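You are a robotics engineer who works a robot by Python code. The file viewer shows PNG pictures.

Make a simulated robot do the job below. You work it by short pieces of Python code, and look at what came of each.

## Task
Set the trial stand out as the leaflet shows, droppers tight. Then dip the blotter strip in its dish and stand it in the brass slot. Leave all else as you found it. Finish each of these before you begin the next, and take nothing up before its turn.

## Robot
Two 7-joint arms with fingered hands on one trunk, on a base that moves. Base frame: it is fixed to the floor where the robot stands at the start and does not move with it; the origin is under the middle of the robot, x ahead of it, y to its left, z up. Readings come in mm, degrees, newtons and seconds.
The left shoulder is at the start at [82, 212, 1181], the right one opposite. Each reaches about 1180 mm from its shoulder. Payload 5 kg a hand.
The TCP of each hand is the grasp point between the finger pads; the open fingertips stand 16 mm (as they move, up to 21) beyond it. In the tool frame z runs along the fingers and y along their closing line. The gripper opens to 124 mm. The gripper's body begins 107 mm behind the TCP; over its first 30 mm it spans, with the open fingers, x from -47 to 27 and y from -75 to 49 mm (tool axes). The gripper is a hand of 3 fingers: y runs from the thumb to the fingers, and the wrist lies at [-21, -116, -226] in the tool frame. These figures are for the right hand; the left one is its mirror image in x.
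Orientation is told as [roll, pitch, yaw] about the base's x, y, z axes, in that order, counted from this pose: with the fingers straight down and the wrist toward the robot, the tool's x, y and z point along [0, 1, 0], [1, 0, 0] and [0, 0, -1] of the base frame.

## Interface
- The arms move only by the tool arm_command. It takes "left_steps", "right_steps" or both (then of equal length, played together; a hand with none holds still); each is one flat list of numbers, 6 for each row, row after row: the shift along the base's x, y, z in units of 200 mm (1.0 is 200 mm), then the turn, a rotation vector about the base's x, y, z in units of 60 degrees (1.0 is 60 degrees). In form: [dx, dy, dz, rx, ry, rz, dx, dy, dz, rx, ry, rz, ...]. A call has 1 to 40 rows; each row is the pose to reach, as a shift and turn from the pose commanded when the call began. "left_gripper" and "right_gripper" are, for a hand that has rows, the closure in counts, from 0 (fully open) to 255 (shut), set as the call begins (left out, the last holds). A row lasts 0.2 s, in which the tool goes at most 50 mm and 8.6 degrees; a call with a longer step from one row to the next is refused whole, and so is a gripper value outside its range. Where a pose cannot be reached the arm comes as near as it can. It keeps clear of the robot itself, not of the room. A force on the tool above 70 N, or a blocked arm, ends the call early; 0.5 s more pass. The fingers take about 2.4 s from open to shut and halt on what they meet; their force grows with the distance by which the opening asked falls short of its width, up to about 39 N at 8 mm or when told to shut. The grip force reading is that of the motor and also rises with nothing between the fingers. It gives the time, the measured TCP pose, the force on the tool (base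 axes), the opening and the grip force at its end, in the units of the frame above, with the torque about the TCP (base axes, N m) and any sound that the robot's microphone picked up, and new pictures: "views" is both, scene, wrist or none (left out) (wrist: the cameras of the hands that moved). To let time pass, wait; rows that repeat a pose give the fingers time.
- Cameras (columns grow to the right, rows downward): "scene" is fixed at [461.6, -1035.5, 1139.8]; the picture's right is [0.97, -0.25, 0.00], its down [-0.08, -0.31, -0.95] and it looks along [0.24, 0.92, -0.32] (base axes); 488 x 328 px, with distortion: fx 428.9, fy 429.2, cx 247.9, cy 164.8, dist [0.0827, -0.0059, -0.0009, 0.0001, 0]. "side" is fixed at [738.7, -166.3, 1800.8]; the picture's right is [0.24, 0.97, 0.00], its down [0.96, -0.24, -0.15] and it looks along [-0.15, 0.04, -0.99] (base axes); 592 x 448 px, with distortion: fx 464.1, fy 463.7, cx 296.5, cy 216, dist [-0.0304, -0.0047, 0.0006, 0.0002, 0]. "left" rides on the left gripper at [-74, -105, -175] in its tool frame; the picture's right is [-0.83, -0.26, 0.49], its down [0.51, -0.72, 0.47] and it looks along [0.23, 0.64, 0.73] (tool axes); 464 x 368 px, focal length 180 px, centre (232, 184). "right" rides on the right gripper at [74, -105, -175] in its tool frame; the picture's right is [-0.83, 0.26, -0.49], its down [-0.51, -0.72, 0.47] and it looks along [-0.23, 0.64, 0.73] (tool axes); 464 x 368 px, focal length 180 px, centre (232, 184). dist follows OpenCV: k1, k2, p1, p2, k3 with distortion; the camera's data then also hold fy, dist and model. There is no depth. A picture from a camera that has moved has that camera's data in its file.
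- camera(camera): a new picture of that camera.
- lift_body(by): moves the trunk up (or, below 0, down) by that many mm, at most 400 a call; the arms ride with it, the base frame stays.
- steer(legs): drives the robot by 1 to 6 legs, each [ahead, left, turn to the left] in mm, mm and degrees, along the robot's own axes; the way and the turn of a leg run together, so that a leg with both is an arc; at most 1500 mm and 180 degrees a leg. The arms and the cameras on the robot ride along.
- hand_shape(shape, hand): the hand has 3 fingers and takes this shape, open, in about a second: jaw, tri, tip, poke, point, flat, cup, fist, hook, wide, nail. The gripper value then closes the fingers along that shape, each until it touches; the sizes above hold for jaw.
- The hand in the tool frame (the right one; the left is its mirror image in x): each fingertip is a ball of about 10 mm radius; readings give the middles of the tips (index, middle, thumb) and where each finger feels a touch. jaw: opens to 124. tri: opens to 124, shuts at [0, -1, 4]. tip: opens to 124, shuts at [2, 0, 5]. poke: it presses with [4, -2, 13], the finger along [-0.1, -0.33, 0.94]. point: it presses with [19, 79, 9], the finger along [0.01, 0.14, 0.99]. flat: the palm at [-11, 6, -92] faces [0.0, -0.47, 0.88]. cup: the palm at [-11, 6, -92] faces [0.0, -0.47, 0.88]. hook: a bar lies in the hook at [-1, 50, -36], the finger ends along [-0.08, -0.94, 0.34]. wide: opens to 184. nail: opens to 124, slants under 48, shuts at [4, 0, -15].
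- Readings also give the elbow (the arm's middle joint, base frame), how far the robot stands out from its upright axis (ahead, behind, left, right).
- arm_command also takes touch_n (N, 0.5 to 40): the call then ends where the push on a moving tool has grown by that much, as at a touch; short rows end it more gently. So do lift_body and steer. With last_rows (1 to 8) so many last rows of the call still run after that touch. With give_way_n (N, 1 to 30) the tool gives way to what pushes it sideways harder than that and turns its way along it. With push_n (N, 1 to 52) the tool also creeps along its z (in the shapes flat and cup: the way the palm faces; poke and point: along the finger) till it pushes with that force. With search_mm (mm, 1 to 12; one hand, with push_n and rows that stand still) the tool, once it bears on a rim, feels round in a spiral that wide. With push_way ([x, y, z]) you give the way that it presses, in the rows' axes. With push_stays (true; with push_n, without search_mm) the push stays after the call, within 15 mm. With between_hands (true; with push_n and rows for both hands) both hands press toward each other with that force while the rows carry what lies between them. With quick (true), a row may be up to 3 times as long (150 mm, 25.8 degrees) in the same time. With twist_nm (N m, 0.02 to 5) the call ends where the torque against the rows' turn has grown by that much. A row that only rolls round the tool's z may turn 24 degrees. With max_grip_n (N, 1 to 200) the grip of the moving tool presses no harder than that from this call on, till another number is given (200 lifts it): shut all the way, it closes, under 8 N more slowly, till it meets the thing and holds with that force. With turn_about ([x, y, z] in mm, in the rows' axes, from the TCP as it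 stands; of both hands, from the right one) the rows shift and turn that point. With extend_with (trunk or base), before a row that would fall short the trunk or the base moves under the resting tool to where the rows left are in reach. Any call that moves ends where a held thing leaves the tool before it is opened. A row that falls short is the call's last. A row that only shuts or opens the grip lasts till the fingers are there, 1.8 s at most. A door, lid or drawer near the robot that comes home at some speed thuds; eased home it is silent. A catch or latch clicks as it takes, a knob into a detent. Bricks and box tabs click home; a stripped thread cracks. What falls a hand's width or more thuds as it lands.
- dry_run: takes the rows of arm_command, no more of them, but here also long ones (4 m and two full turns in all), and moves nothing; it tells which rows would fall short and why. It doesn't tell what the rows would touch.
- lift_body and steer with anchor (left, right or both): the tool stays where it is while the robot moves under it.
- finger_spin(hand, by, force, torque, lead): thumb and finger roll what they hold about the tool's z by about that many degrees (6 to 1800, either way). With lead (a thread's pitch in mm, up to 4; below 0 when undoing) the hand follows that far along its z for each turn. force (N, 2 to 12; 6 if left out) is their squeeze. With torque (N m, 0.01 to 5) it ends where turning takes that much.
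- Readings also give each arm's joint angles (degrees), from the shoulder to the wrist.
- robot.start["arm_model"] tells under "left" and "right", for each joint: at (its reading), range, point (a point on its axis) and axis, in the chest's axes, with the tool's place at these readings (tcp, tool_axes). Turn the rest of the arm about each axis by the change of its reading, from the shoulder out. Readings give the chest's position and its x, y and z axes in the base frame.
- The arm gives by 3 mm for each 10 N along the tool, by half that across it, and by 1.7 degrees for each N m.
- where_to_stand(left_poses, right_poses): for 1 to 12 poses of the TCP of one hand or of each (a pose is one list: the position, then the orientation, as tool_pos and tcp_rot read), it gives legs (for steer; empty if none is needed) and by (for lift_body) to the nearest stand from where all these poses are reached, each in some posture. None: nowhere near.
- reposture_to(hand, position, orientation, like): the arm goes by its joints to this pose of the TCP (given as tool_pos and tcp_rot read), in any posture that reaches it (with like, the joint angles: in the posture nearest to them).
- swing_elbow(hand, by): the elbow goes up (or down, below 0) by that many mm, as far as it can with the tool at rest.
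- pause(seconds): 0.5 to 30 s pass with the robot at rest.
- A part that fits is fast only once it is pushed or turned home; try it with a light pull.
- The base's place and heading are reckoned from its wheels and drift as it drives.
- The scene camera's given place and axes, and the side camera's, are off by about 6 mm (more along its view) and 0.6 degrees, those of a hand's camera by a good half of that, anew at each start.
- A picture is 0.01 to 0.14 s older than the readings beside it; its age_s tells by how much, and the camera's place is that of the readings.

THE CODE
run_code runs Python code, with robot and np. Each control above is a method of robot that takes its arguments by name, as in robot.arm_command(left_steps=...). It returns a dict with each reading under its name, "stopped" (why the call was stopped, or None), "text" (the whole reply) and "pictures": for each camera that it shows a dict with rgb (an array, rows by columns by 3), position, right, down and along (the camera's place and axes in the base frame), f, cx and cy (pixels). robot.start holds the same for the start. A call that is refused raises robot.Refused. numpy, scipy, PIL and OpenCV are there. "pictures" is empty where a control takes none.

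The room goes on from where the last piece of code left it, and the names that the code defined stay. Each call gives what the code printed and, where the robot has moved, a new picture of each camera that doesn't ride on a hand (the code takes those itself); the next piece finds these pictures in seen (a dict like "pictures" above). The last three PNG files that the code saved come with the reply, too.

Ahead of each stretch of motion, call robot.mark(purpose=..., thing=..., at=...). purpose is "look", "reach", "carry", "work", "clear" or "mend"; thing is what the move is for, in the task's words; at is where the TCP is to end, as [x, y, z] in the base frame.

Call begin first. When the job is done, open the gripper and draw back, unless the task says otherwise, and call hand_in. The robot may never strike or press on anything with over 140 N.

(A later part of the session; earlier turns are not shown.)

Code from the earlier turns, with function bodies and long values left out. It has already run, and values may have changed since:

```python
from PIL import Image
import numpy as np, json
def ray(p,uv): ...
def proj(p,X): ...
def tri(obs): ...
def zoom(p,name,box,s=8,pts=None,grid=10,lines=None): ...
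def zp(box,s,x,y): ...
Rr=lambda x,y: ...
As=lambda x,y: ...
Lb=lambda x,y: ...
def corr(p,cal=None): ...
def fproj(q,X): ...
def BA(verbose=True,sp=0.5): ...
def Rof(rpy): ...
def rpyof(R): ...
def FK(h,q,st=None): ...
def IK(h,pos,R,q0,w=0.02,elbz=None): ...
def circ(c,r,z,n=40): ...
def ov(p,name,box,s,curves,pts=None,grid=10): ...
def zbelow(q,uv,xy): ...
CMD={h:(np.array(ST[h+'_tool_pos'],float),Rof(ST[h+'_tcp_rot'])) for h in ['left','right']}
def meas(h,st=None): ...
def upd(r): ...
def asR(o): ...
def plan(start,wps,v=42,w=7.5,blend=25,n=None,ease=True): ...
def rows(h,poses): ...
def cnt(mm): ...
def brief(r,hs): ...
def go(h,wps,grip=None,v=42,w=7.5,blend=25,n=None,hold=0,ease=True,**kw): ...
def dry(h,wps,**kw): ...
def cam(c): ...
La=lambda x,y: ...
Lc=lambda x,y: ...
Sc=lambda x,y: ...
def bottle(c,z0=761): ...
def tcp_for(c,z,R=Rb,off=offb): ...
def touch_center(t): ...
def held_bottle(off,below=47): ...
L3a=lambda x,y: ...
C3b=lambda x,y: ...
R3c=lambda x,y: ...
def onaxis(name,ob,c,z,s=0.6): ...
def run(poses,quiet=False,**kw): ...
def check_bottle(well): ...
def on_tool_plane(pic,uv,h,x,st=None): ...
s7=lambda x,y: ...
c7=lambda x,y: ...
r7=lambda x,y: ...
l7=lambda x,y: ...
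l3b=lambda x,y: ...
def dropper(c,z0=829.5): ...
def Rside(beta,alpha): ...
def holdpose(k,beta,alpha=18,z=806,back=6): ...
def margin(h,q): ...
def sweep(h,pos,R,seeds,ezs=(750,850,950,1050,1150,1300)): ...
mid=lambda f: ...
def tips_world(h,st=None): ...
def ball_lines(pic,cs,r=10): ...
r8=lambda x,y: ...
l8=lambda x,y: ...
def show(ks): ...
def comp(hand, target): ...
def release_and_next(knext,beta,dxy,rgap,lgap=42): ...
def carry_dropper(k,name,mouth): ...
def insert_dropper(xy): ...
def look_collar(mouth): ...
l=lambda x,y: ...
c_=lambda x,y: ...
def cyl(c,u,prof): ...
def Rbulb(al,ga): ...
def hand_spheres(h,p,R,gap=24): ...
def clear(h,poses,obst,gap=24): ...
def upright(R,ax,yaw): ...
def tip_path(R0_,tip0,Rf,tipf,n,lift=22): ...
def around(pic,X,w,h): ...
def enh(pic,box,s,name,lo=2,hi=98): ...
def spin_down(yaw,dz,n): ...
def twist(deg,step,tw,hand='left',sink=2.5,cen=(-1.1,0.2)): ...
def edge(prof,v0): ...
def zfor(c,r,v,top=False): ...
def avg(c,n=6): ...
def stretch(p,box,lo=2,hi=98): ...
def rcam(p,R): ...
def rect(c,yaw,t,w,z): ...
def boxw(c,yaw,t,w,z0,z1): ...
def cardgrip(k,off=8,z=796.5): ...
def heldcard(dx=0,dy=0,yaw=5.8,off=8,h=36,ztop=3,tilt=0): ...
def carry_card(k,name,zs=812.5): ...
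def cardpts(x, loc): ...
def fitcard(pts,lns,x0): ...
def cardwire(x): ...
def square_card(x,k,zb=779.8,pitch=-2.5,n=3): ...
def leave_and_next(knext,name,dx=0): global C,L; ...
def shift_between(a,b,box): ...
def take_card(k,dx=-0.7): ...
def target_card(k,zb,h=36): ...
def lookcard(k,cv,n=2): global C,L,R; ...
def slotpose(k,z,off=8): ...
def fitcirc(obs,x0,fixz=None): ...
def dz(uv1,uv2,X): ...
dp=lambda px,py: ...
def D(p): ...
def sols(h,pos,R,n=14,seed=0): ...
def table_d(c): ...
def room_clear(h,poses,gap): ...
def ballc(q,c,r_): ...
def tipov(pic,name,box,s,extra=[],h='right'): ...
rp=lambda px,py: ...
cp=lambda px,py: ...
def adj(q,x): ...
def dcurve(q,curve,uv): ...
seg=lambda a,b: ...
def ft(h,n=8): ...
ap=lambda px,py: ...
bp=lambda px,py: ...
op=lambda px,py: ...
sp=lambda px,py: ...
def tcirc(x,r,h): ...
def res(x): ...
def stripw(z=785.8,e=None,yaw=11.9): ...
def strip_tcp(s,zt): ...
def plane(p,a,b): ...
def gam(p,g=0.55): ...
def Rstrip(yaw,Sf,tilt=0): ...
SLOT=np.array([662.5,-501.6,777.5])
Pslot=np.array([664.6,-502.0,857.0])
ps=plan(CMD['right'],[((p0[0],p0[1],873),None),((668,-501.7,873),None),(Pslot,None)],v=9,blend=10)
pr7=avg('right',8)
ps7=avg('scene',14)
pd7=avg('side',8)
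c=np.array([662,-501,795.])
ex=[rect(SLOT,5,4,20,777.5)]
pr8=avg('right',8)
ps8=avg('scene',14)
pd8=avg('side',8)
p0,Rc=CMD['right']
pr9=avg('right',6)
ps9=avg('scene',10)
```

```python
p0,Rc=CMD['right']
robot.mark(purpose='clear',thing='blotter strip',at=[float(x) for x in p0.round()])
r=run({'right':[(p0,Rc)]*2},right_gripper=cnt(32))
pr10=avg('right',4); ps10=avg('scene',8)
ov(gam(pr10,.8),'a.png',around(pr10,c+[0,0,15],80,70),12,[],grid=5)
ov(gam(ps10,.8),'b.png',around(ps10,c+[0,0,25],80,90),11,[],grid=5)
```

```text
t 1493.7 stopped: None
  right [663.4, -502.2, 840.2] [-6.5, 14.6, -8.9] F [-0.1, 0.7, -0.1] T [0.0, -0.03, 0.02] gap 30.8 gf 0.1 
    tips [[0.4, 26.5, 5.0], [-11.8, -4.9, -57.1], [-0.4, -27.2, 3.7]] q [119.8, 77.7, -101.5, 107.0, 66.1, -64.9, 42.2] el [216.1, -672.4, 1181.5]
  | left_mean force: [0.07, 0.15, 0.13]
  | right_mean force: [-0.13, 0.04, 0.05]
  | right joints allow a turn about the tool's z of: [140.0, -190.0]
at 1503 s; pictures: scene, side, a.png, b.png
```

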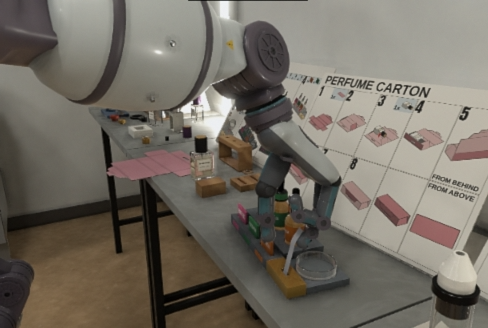

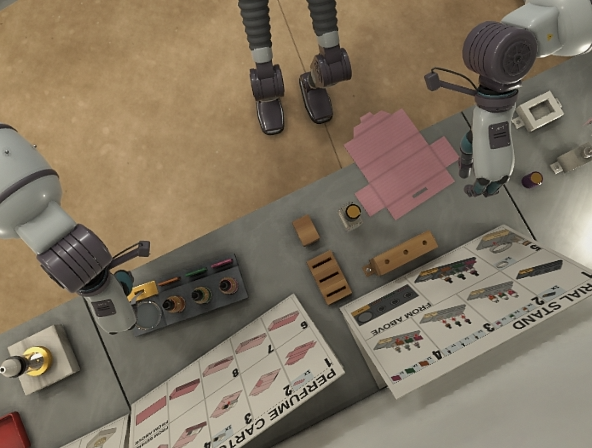

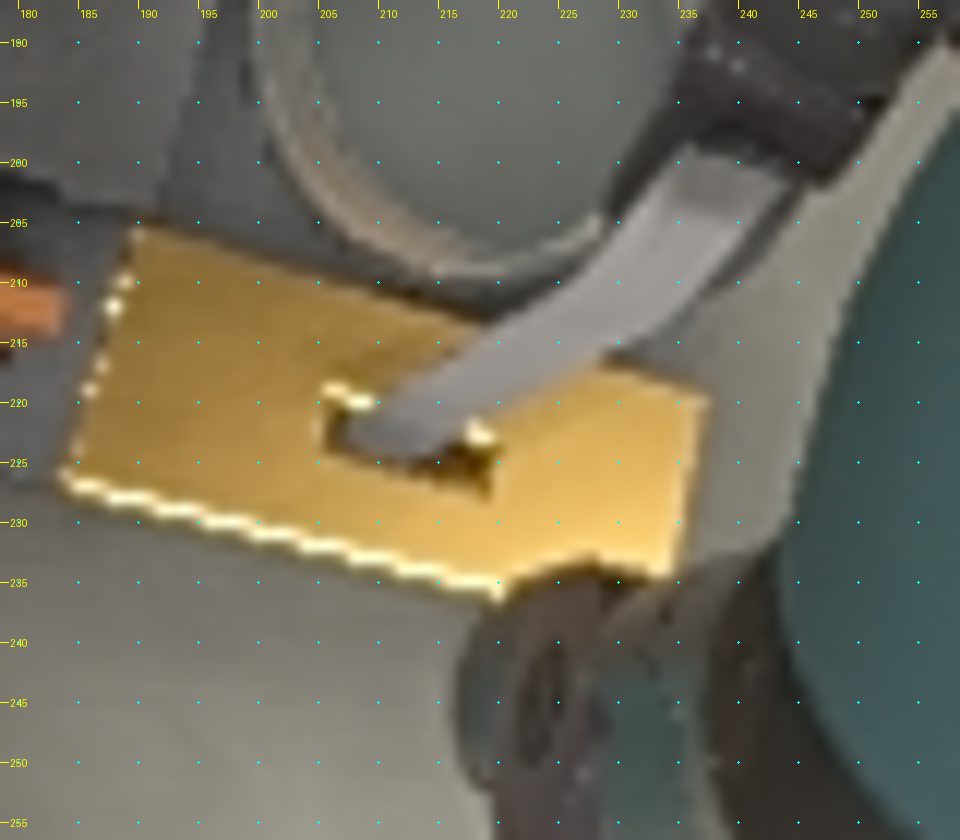

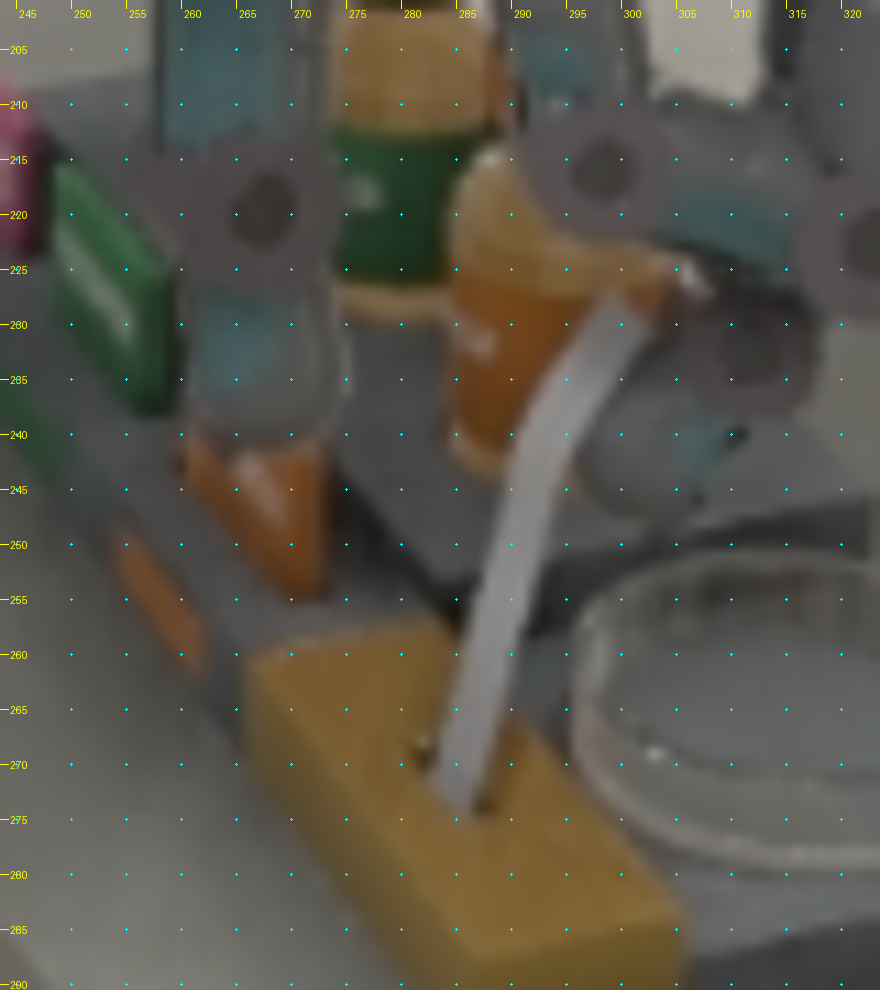

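```python
p0,Rc=CMD['right']
qs,qr=corr(ps10),corr(pr10)
print('top',tri([(qs,(300.4,229)),(qr,(239.5-1,200.5-.7))]))
robot.mark(purpose='clear',thing='blotter strip',at=[float(x) for x in (p0+[0,0,4]).round()])
r=run({'right':[(p0+np.array([0,0,z]),Rc) for z in(1,2.5,4)]},right_gripper=cnt(56))
pr11=avg('right',4); ps11=avg('scene',8)
ov(gam(pr11,.8),'a.png',around(pr11,c+[0,0,15],80,90),11,[],grid=5)
ov(gam(ps11,.8),'b.png',around(ps11,c+[0,0,25],80,90),11,[],grid=5)
```

```text
top (array([ 687.33256534, -499.73952545,  844.23195687]), [0.2, 0.2])
t 1505.0 stopped: None
  right [664.1, -502.3, 844.8] [-6.5, 14.5, -8.9] F [0.5, 0.1, 0.0] T [-0.03, 0.04, -0.02] gap 55.0 gf 0.0 
    tips [[-0.5, 37.2, 4.9], [-11.8, -4.9, -57.1], [0.0, -39.1, 4.0]] q [120.0, 77.8, -101.2, 107.1, 66.3, -65.3, 42.1] el [216.1, -672.4, 1181.5]
  | right joints allow a turn about the tool's z of: [140.0, -190.0]
at 1514 s; pictures: scene, side, a.png, b.png
```

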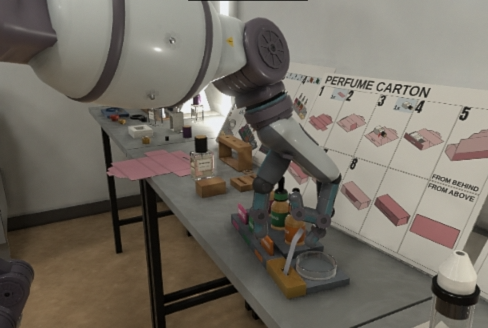

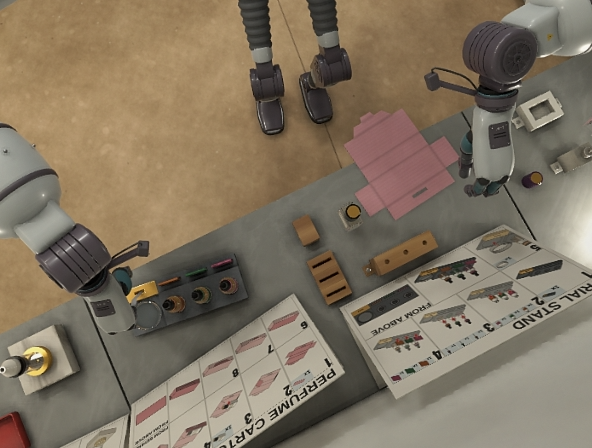

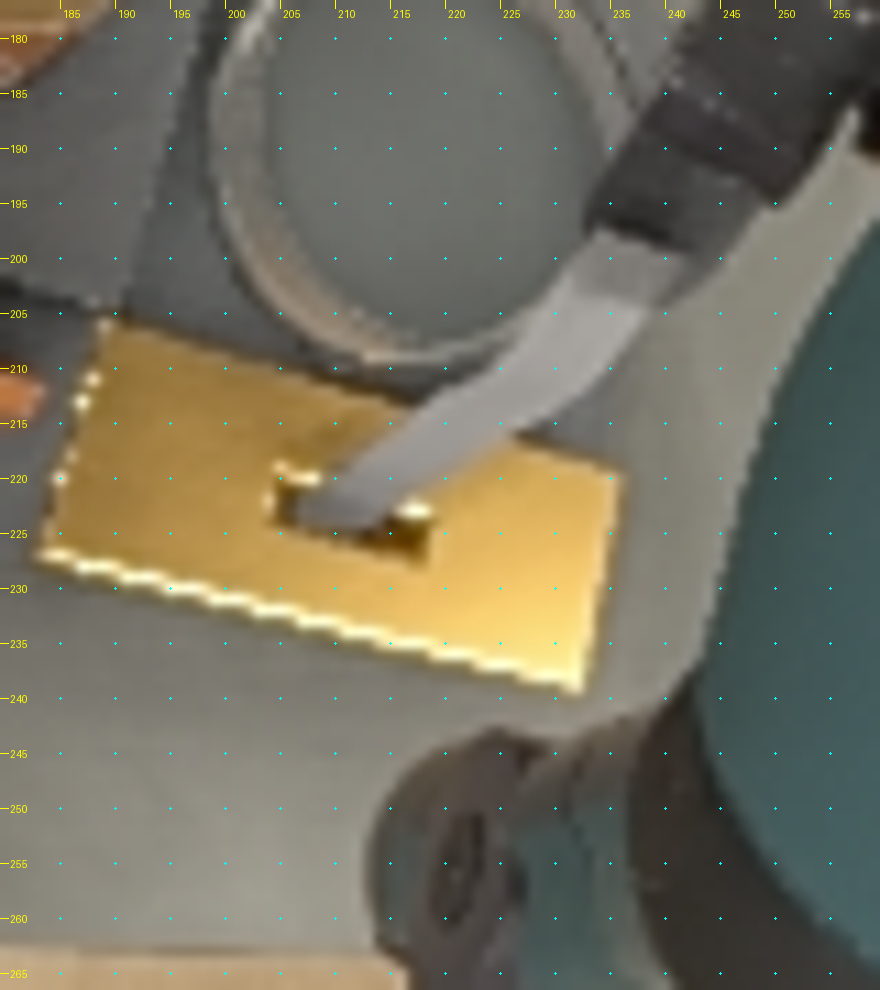

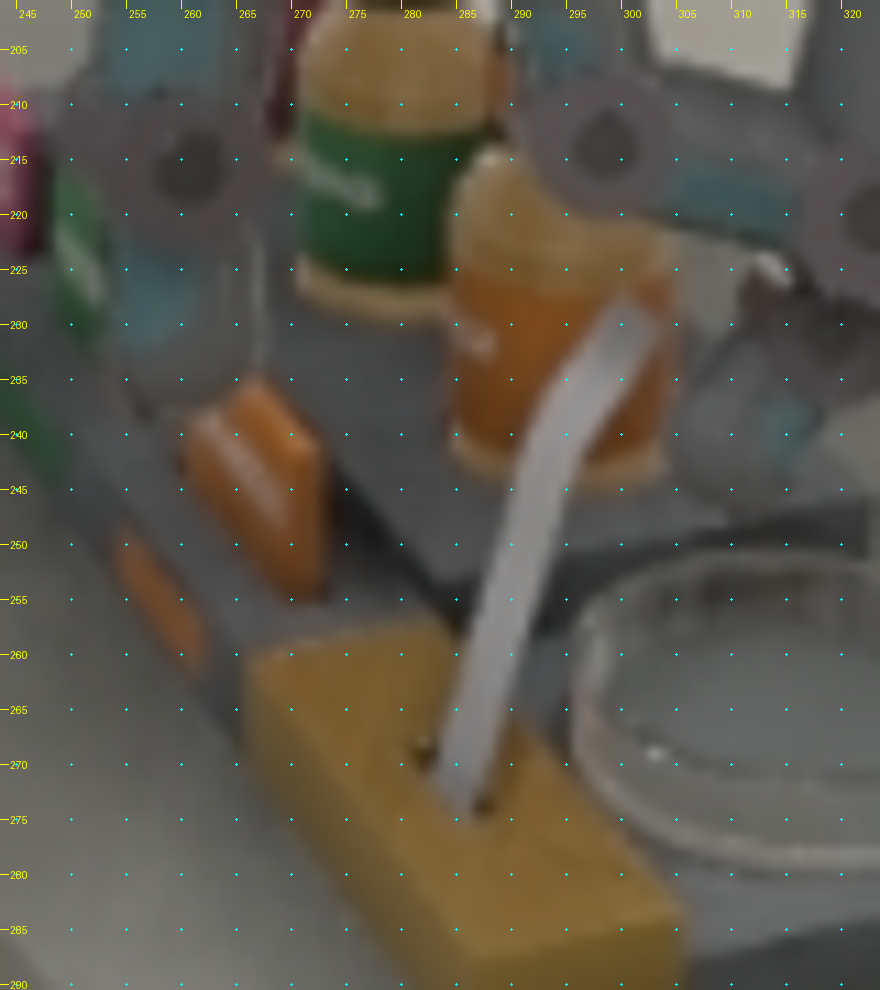

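```python
qs,qr=corr(ps11),corr(pr11)
def ony(p,uv,y):
    o,d=ray(p,uv); return o+d*(y-o[1])/d[1]
print('top',tri([(qs,(301.2,229.2)),(qr,(237.5-1,198.6-.7))]))
print('crease',ony(qs,(293.6,240),-500.5).round(1),'at slot',ony(qs,(285.2,271),-501.5).round(1))
tw=tips_world('right'); print([t.round(1) for t in tw], proj(qs,tw[0]))
print('ball edge',ony(qs,(304.7,240.5),tw[0][1]-1).round(1))
tipov(gam(ps11,.8),'b.png',around(ps11,c+[0,0,25],90,90),11)
```

```text
top (array([ 689.84055465, -497.22652302,  842.41107789]), [0.4, 0.4])
crease [ 676.5 -500.5  827.9] at slot [ 663.9 -501.5  778.1]
[array([ 698.3, -508.7,  830.8]), array([ 673. , -509. ,  902.2]), array([ 625.6, -496.7,  850.7])] [[309.54191221 238.93223398]]
ball edge [ 690.3 -509.7  829.9]
at 1514 s; pictures: b.png
```

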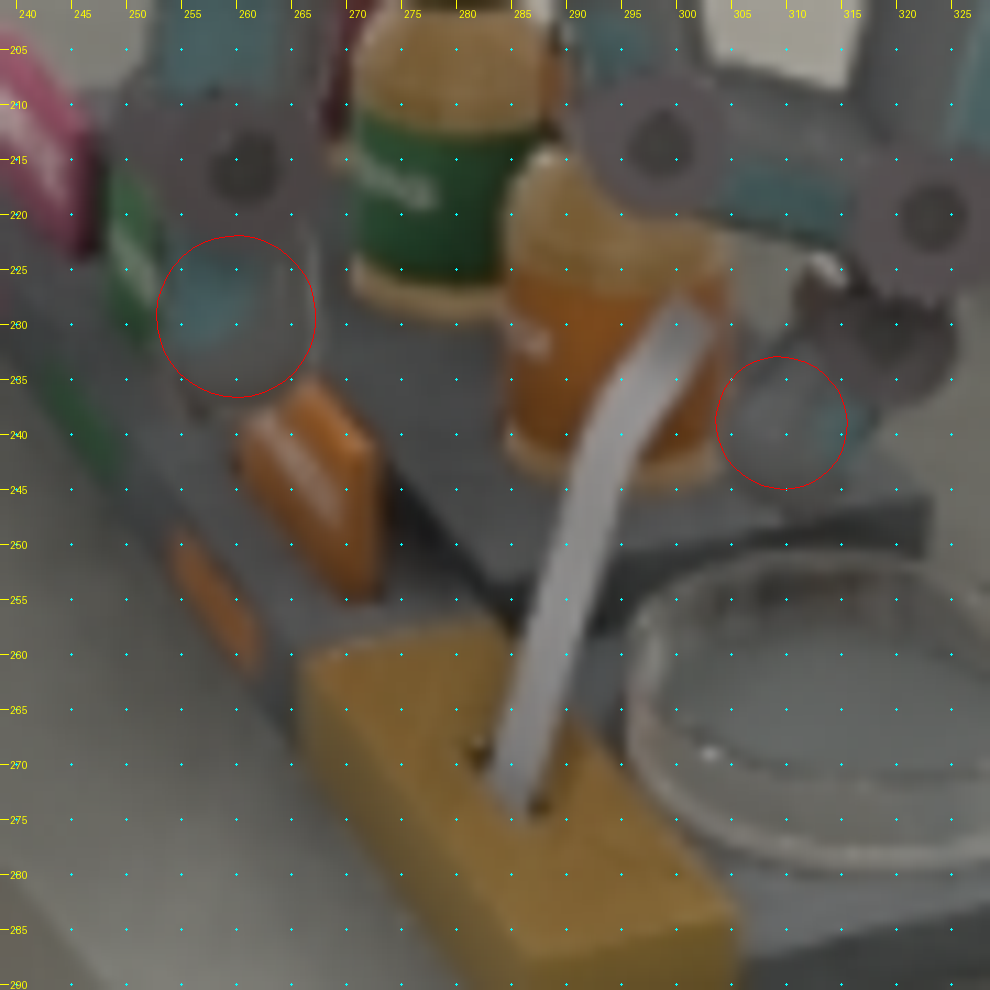

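```python
p0,Rc=CMD['right']
pe=p0+np.array([-39,7,0])
robot.mark(purpose='work',thing='blotter strip',at=[float(x) for x in pe.round()])
ps=plan(CMD['right'],[(p0+np.array([-3,8,0]),None),(pe,None)],v=5,blend=4)
print([tuple((p-p0).round(1).tolist()) for p,_ in ps])
r=run({'right':ps},touch_n=2)
pr12=avg('right',4); ps12=avg('scene',8)
ov(gam(pr12,.8),'a.png',around(pr12,c+[0,0,15],80,90),11,[],grid=5)
ov(gam(ps12,.8),'b.png',around(ps12,c+[0,0,25],80,90),11,[],grid=5)
```

```text
[(-0.8, 2.2, 0.0), (-2.4, 5.7, 0.0), (-5.7, 7.7, 0.0), (-10.3, 7.8, 0.0), (-15.1, 7.7, 0.0), (-19.8, 7.5, 0.0), (-24.5, 7.4, 0.0), (-29.3, 7.3, 0.0), (-34.0, 7.1, 0.0), (-37.3, 7.0, 0.0), (-39.0, 7.0, 0.0)]
t 1517.7 stopped: None
  right [625.0, -496.0, 842.9] [-6.6, 14.5, -8.9] F [-0.3, 0.7, 0.2] T [0.04, -0.02, 0.02] gap 55.6 gf 0.0 
    tips [[-0.5, 37.2, 4.9], [-11.8, -4.9, -57.1], [0.0, -39.1, 4.0]] q [118.9, 81.7, -100.4, 113.1, 64.4, -66.2, 44.2] el [183.8, -680.7, 1178.6]
  | right joints allow a turn about the tool's z of: [140.0, -200.0]
at 1527 s; pictures: scene, side, a.png, b.png
```

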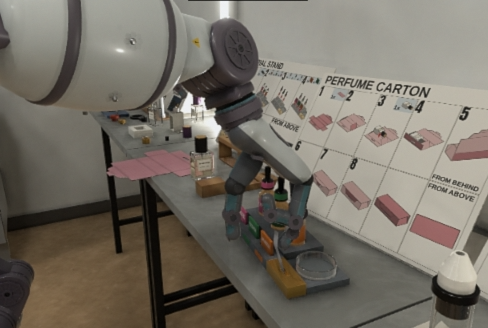

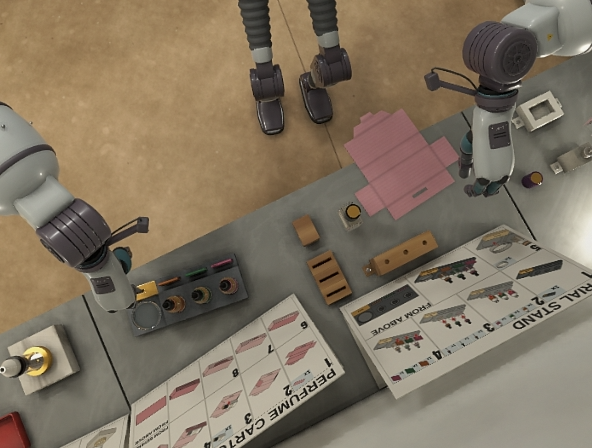

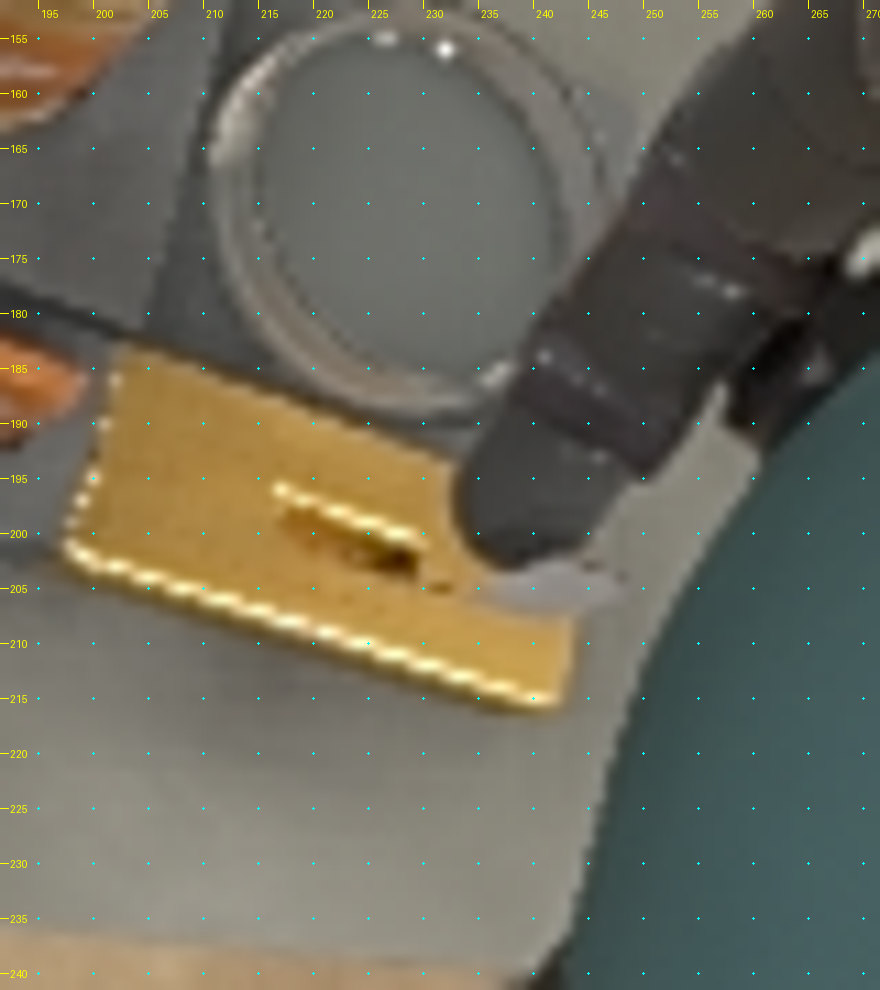

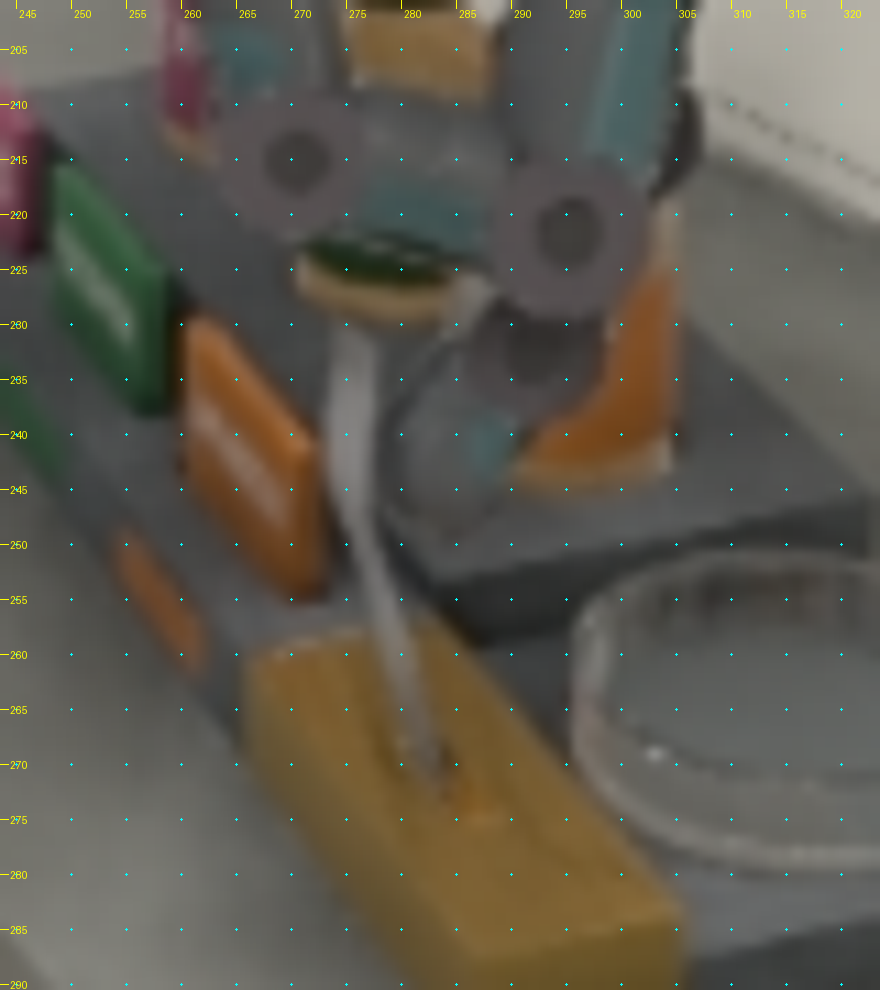

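```python
p0,Rc=CMD['right']
pe=np.array([560,-510,975.])
ps=plan(CMD['right'],[(p0+np.array([3,0,12]),None),(p0+np.array([3,0,70]),None),(pe,Rof([-3,3,-5]))],v=22,blend=12)
print([tuple((p-p0).round().astype(int).tolist()) for p,_ in ps]); print(room_clear('right',ps,124))
d_=robot.dry_run(right_steps=rows('right',ps)); print(d_['text'])
if 'every row is in reach' in d_['text']:
    robot.mark(purpose='clear',thing='blotter strip',at=[float(x) for x in pe])
    r=run({'right':ps,'left':[CMD['left']]},right_gripper=0,left_gripper=0)
    pr13=avg('right',4); ps13=avg('scene',10); pd13=avg('side',8)
    zoom(gam(ps13,.8),'a.png',(220,155,360,305),7,grid=0)
    zoom(gam(pd13,.8),'b.png',(110,240,260,345),7,grid=0)
    zoom(gam(pr13,.8),'c.png',(0,0,464,368),2,grid=0)
```

```text
[(2, 0, 10), (3, 0, 26), (3, 0, 45), (2, 0, 64), (-8, -2, 79), (-22, -5, 92), (-36, -9, 105), (-51, -12, 118), (-61, -14, 127), (-66, -15, 132)]
[(57, 60), (60, 77), (64, 96), (67, 116), (75, 132), (87, 148), (101, 164), (117, 179), (129, 190), (135, 196)]
every row is in reach
right fingertips at the last pose, as now bent (base frame): [[596.0, -513.0, 967.0], [558.0, -518.0, 1032.0], [521.0, -507.0, 973.0]]
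t 1534.1 stopped: None
  right [559.0, -509.3, 975.2] [-3.0, 3.4, -4.7] F [0.1, 0.4, 0.7] T [0.0, -0.03, 0.01] gap 109.9 gf 0.1 
    tips [[0.3, 70.0, 3.4], [-11.8, -4.9, -57.1], [-0.4, -72.3, 2.2]] q [132.3, 97.8, -97.8, 126.3, 69.3, -67.5, 35.9] el [54.0, -691.7, 1175.3]
  left [619.8, 199.3, 946.9] [0.3, -9.7, -0.2] F [-0.3, -0.7, -0.5] T [0.01, 0.0, -0.03] gap 122.8 gf 0.0 
    tips [[0.1, 69.6, 3.1], [13.2, -4.1, -57.0], [-0.1, -73.0, 1.5]] q [120.6, 65.7, -96.1, 139.5, 38.8, -75.7, 81.5] el [310.0, 633.5, 1182.9]
  | left joints allow a turn about the tool's z of: [250.0, -90.0]
  | right joints allow a turn about the tool's z of: [130.0, -210.0]
at 1551 s; pictures: scene, side, a.png, b.png, c.png
```

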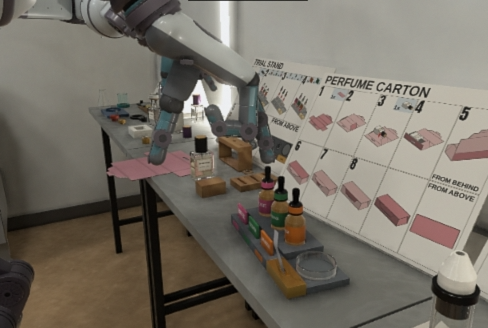

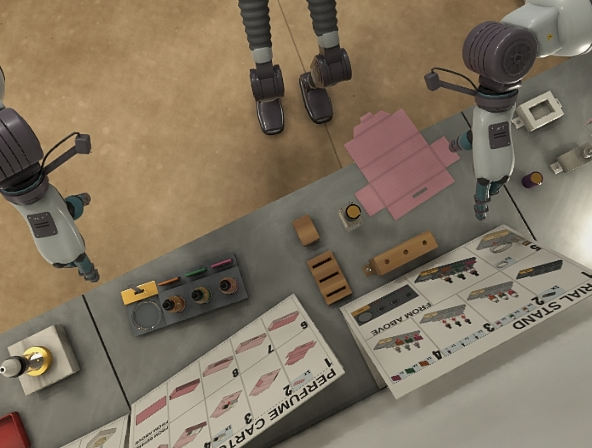

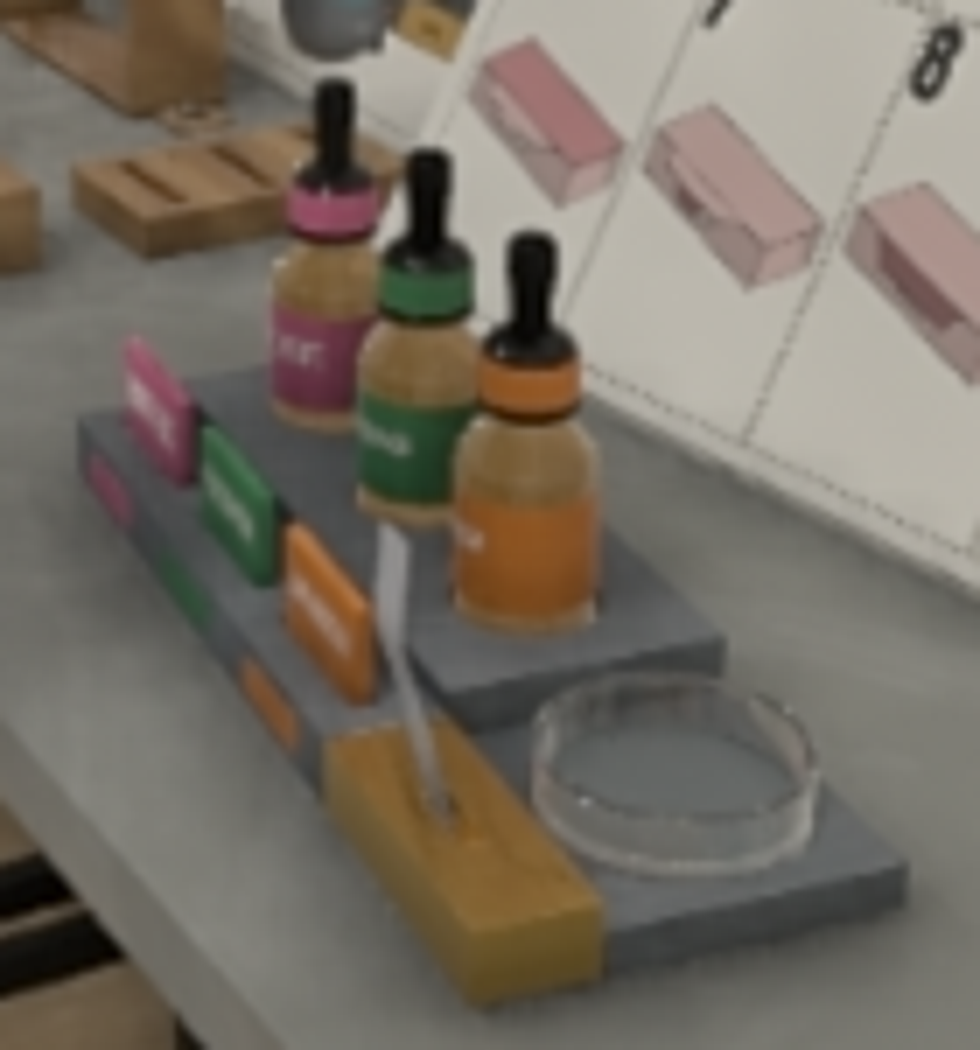

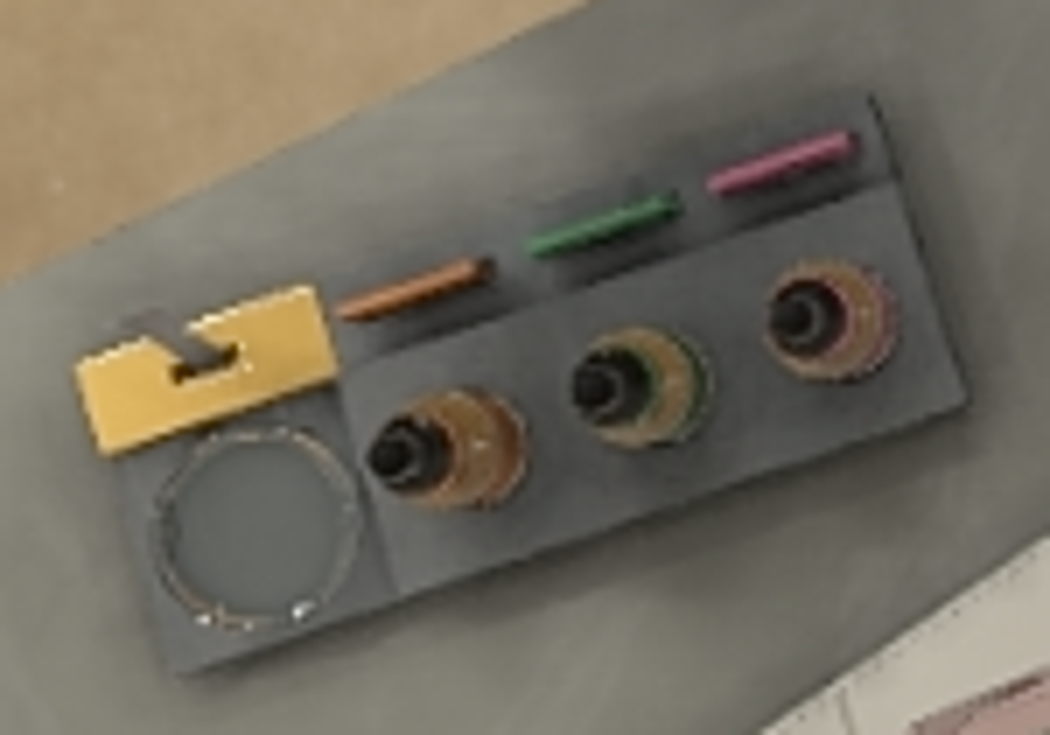

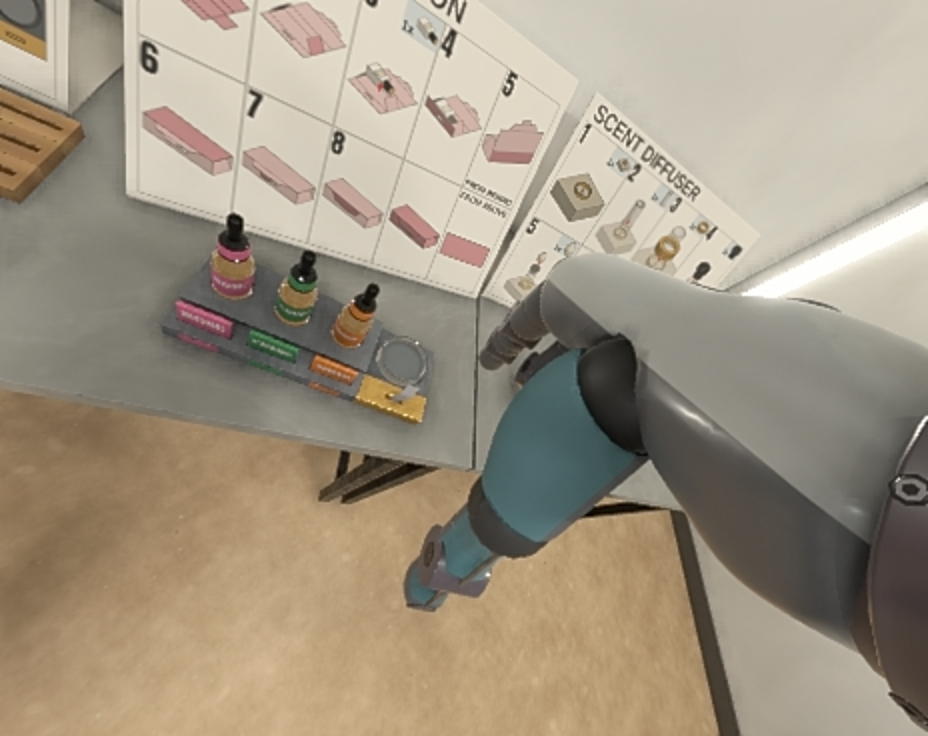

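```python
ps14=avg('scene',8); pd14=avg('side',6); pr14=avg('right',4)
qs,qd,qr=corr(ps14),corr(pd14),corr(pr14)
T,e=tri([(qs,(276,231)),(qd,(130.3,285.3))]); print('strip top',T.round(1),e,'lean',np.degrees(np.arctan2(np.linalg.norm(T[:2]-SLOT[:2]),T[2]-765)).round(1))
b=(262,222,300,282); A=np.asarray(ps13['rgb'])[b[1]:b[3],b[0]:b[2]]; B=np.asarray(ps14['rgb'])[b[1]:b[3],b[0]:b[2]]; print('change',np.abs(A/A.mean()-B/B.mean()).max())
s0=robot.start['pictures']
print(list(s0))
for nm,p1,f in(('side',pd14,'a.png'),('scene',ps14,'b.png')):
    a=np.asarray(s0[nm]['rgb']).astype(np.uint8); b_=np.asarray(p1['rgb']).astype(np.uint8)
    im=Image.fromarray(np.vstack([a,b_])); im=im.resize((int(im.width*1.6),int(im.height*1.6)),Image.BICUBIC); im.save(f)
zoom(gam(pr14,.85),'c.png',(75,100,230,220),7,grid=0)
```

```text
strip top [ 650.2 -495.3  843.8] [0.4, 0.4] lean 10.0
change 0.023840068072220166
['scene', 'right', 'left', 'side']
at 1568 s; pictures: a.png, b.png, c.png
```

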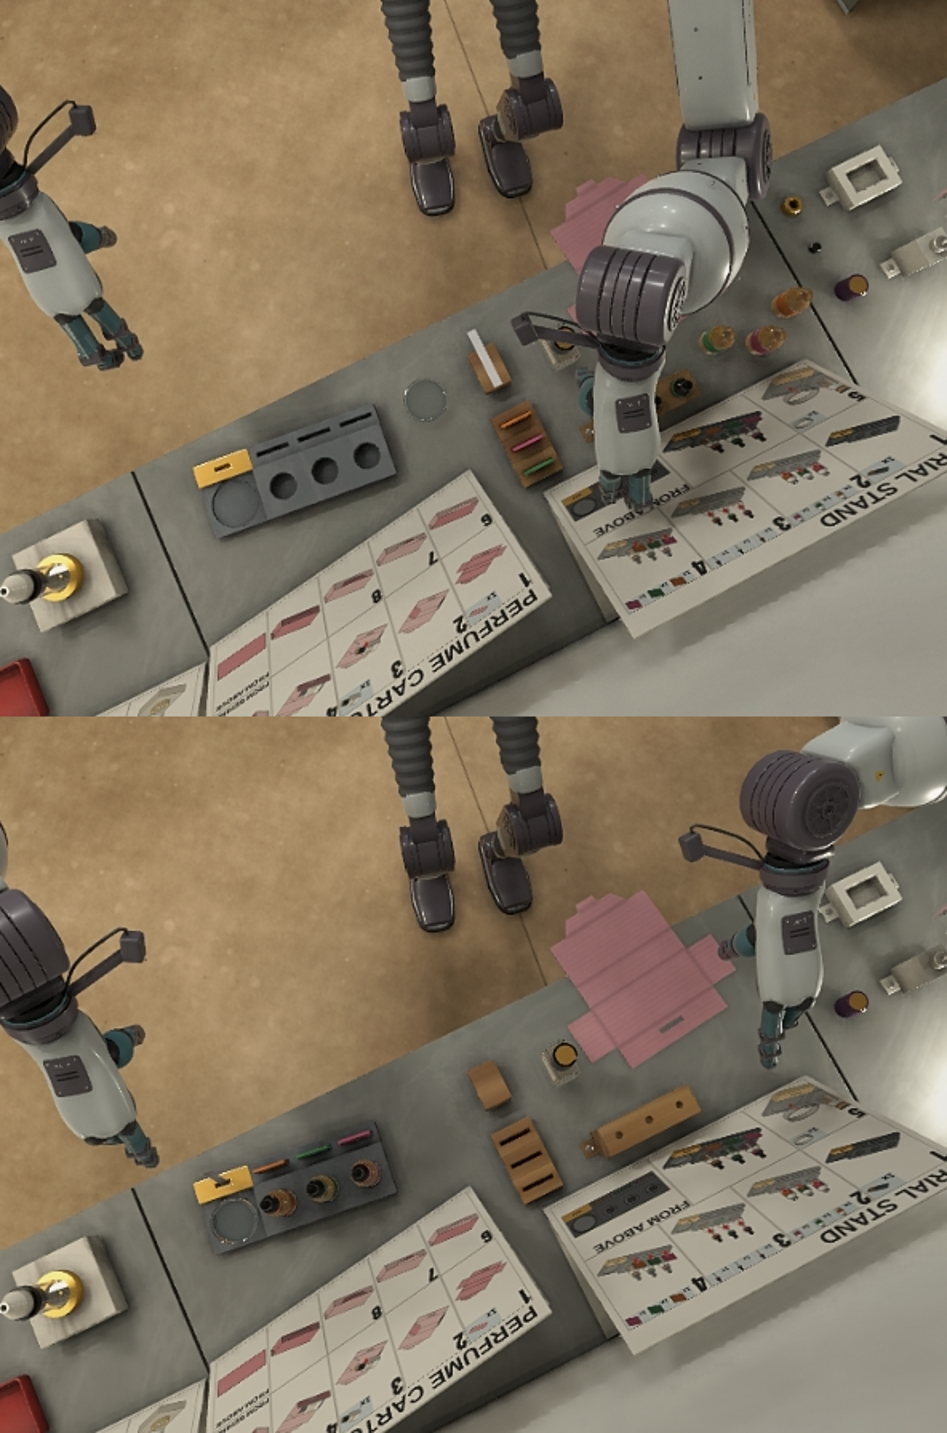

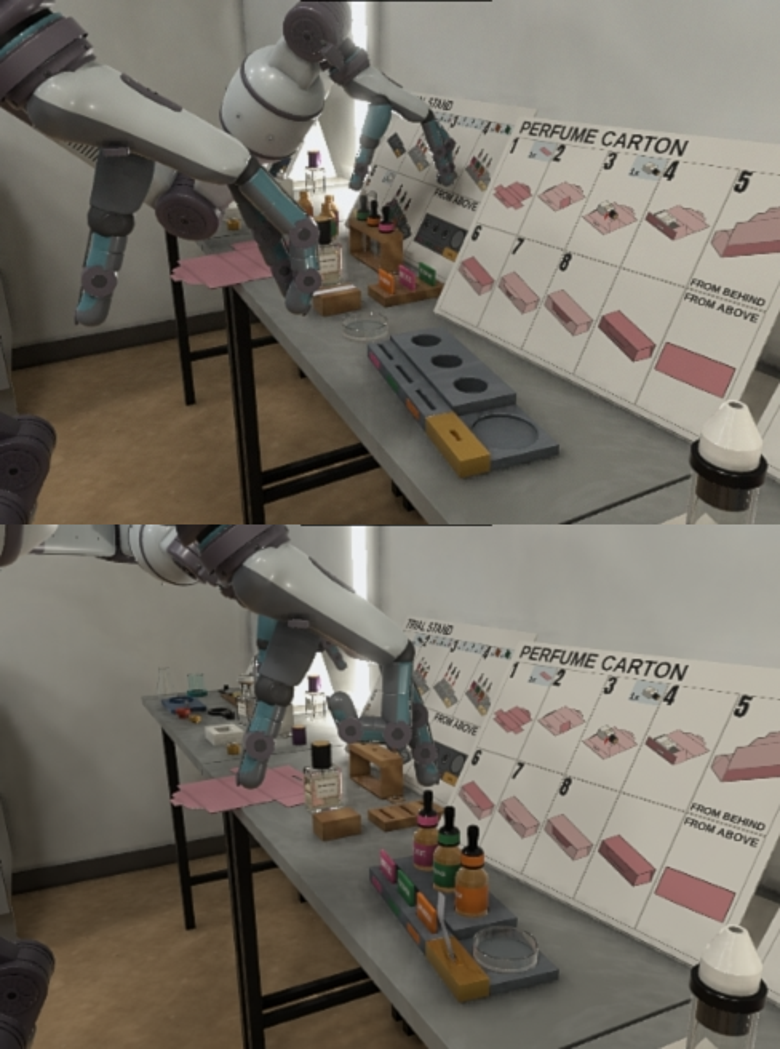

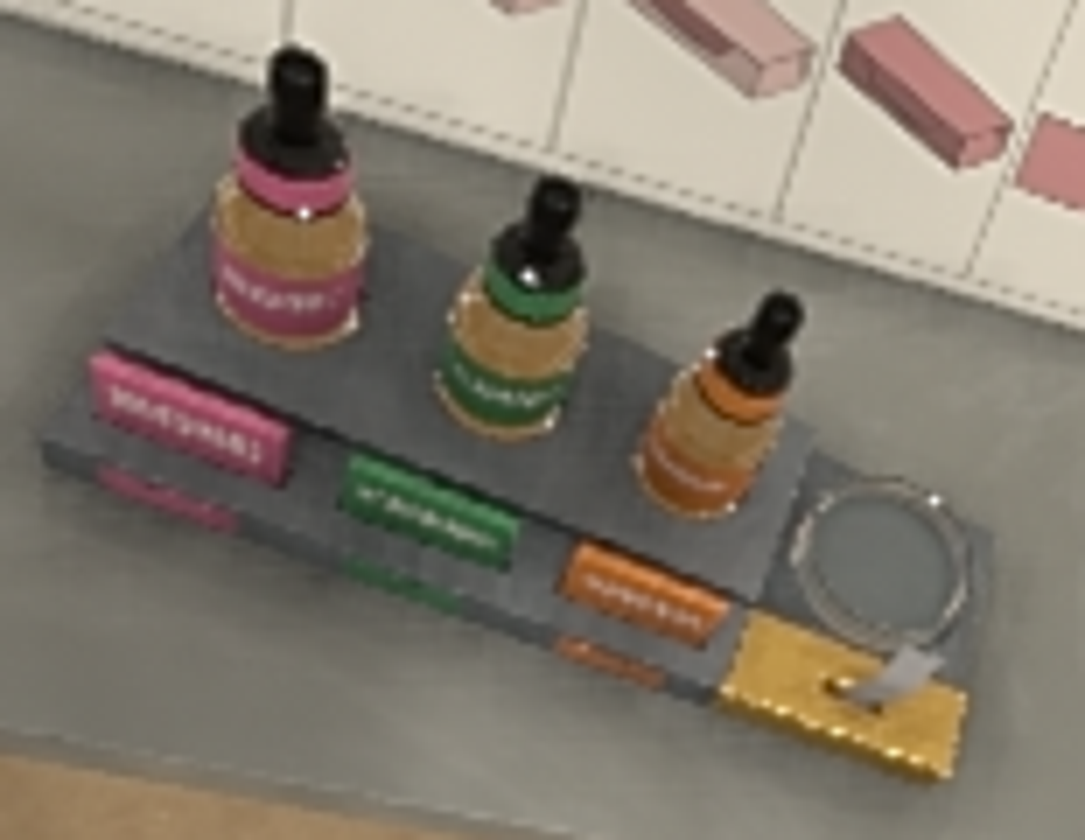

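Request:
hand_in()

```text
Handed in.
```

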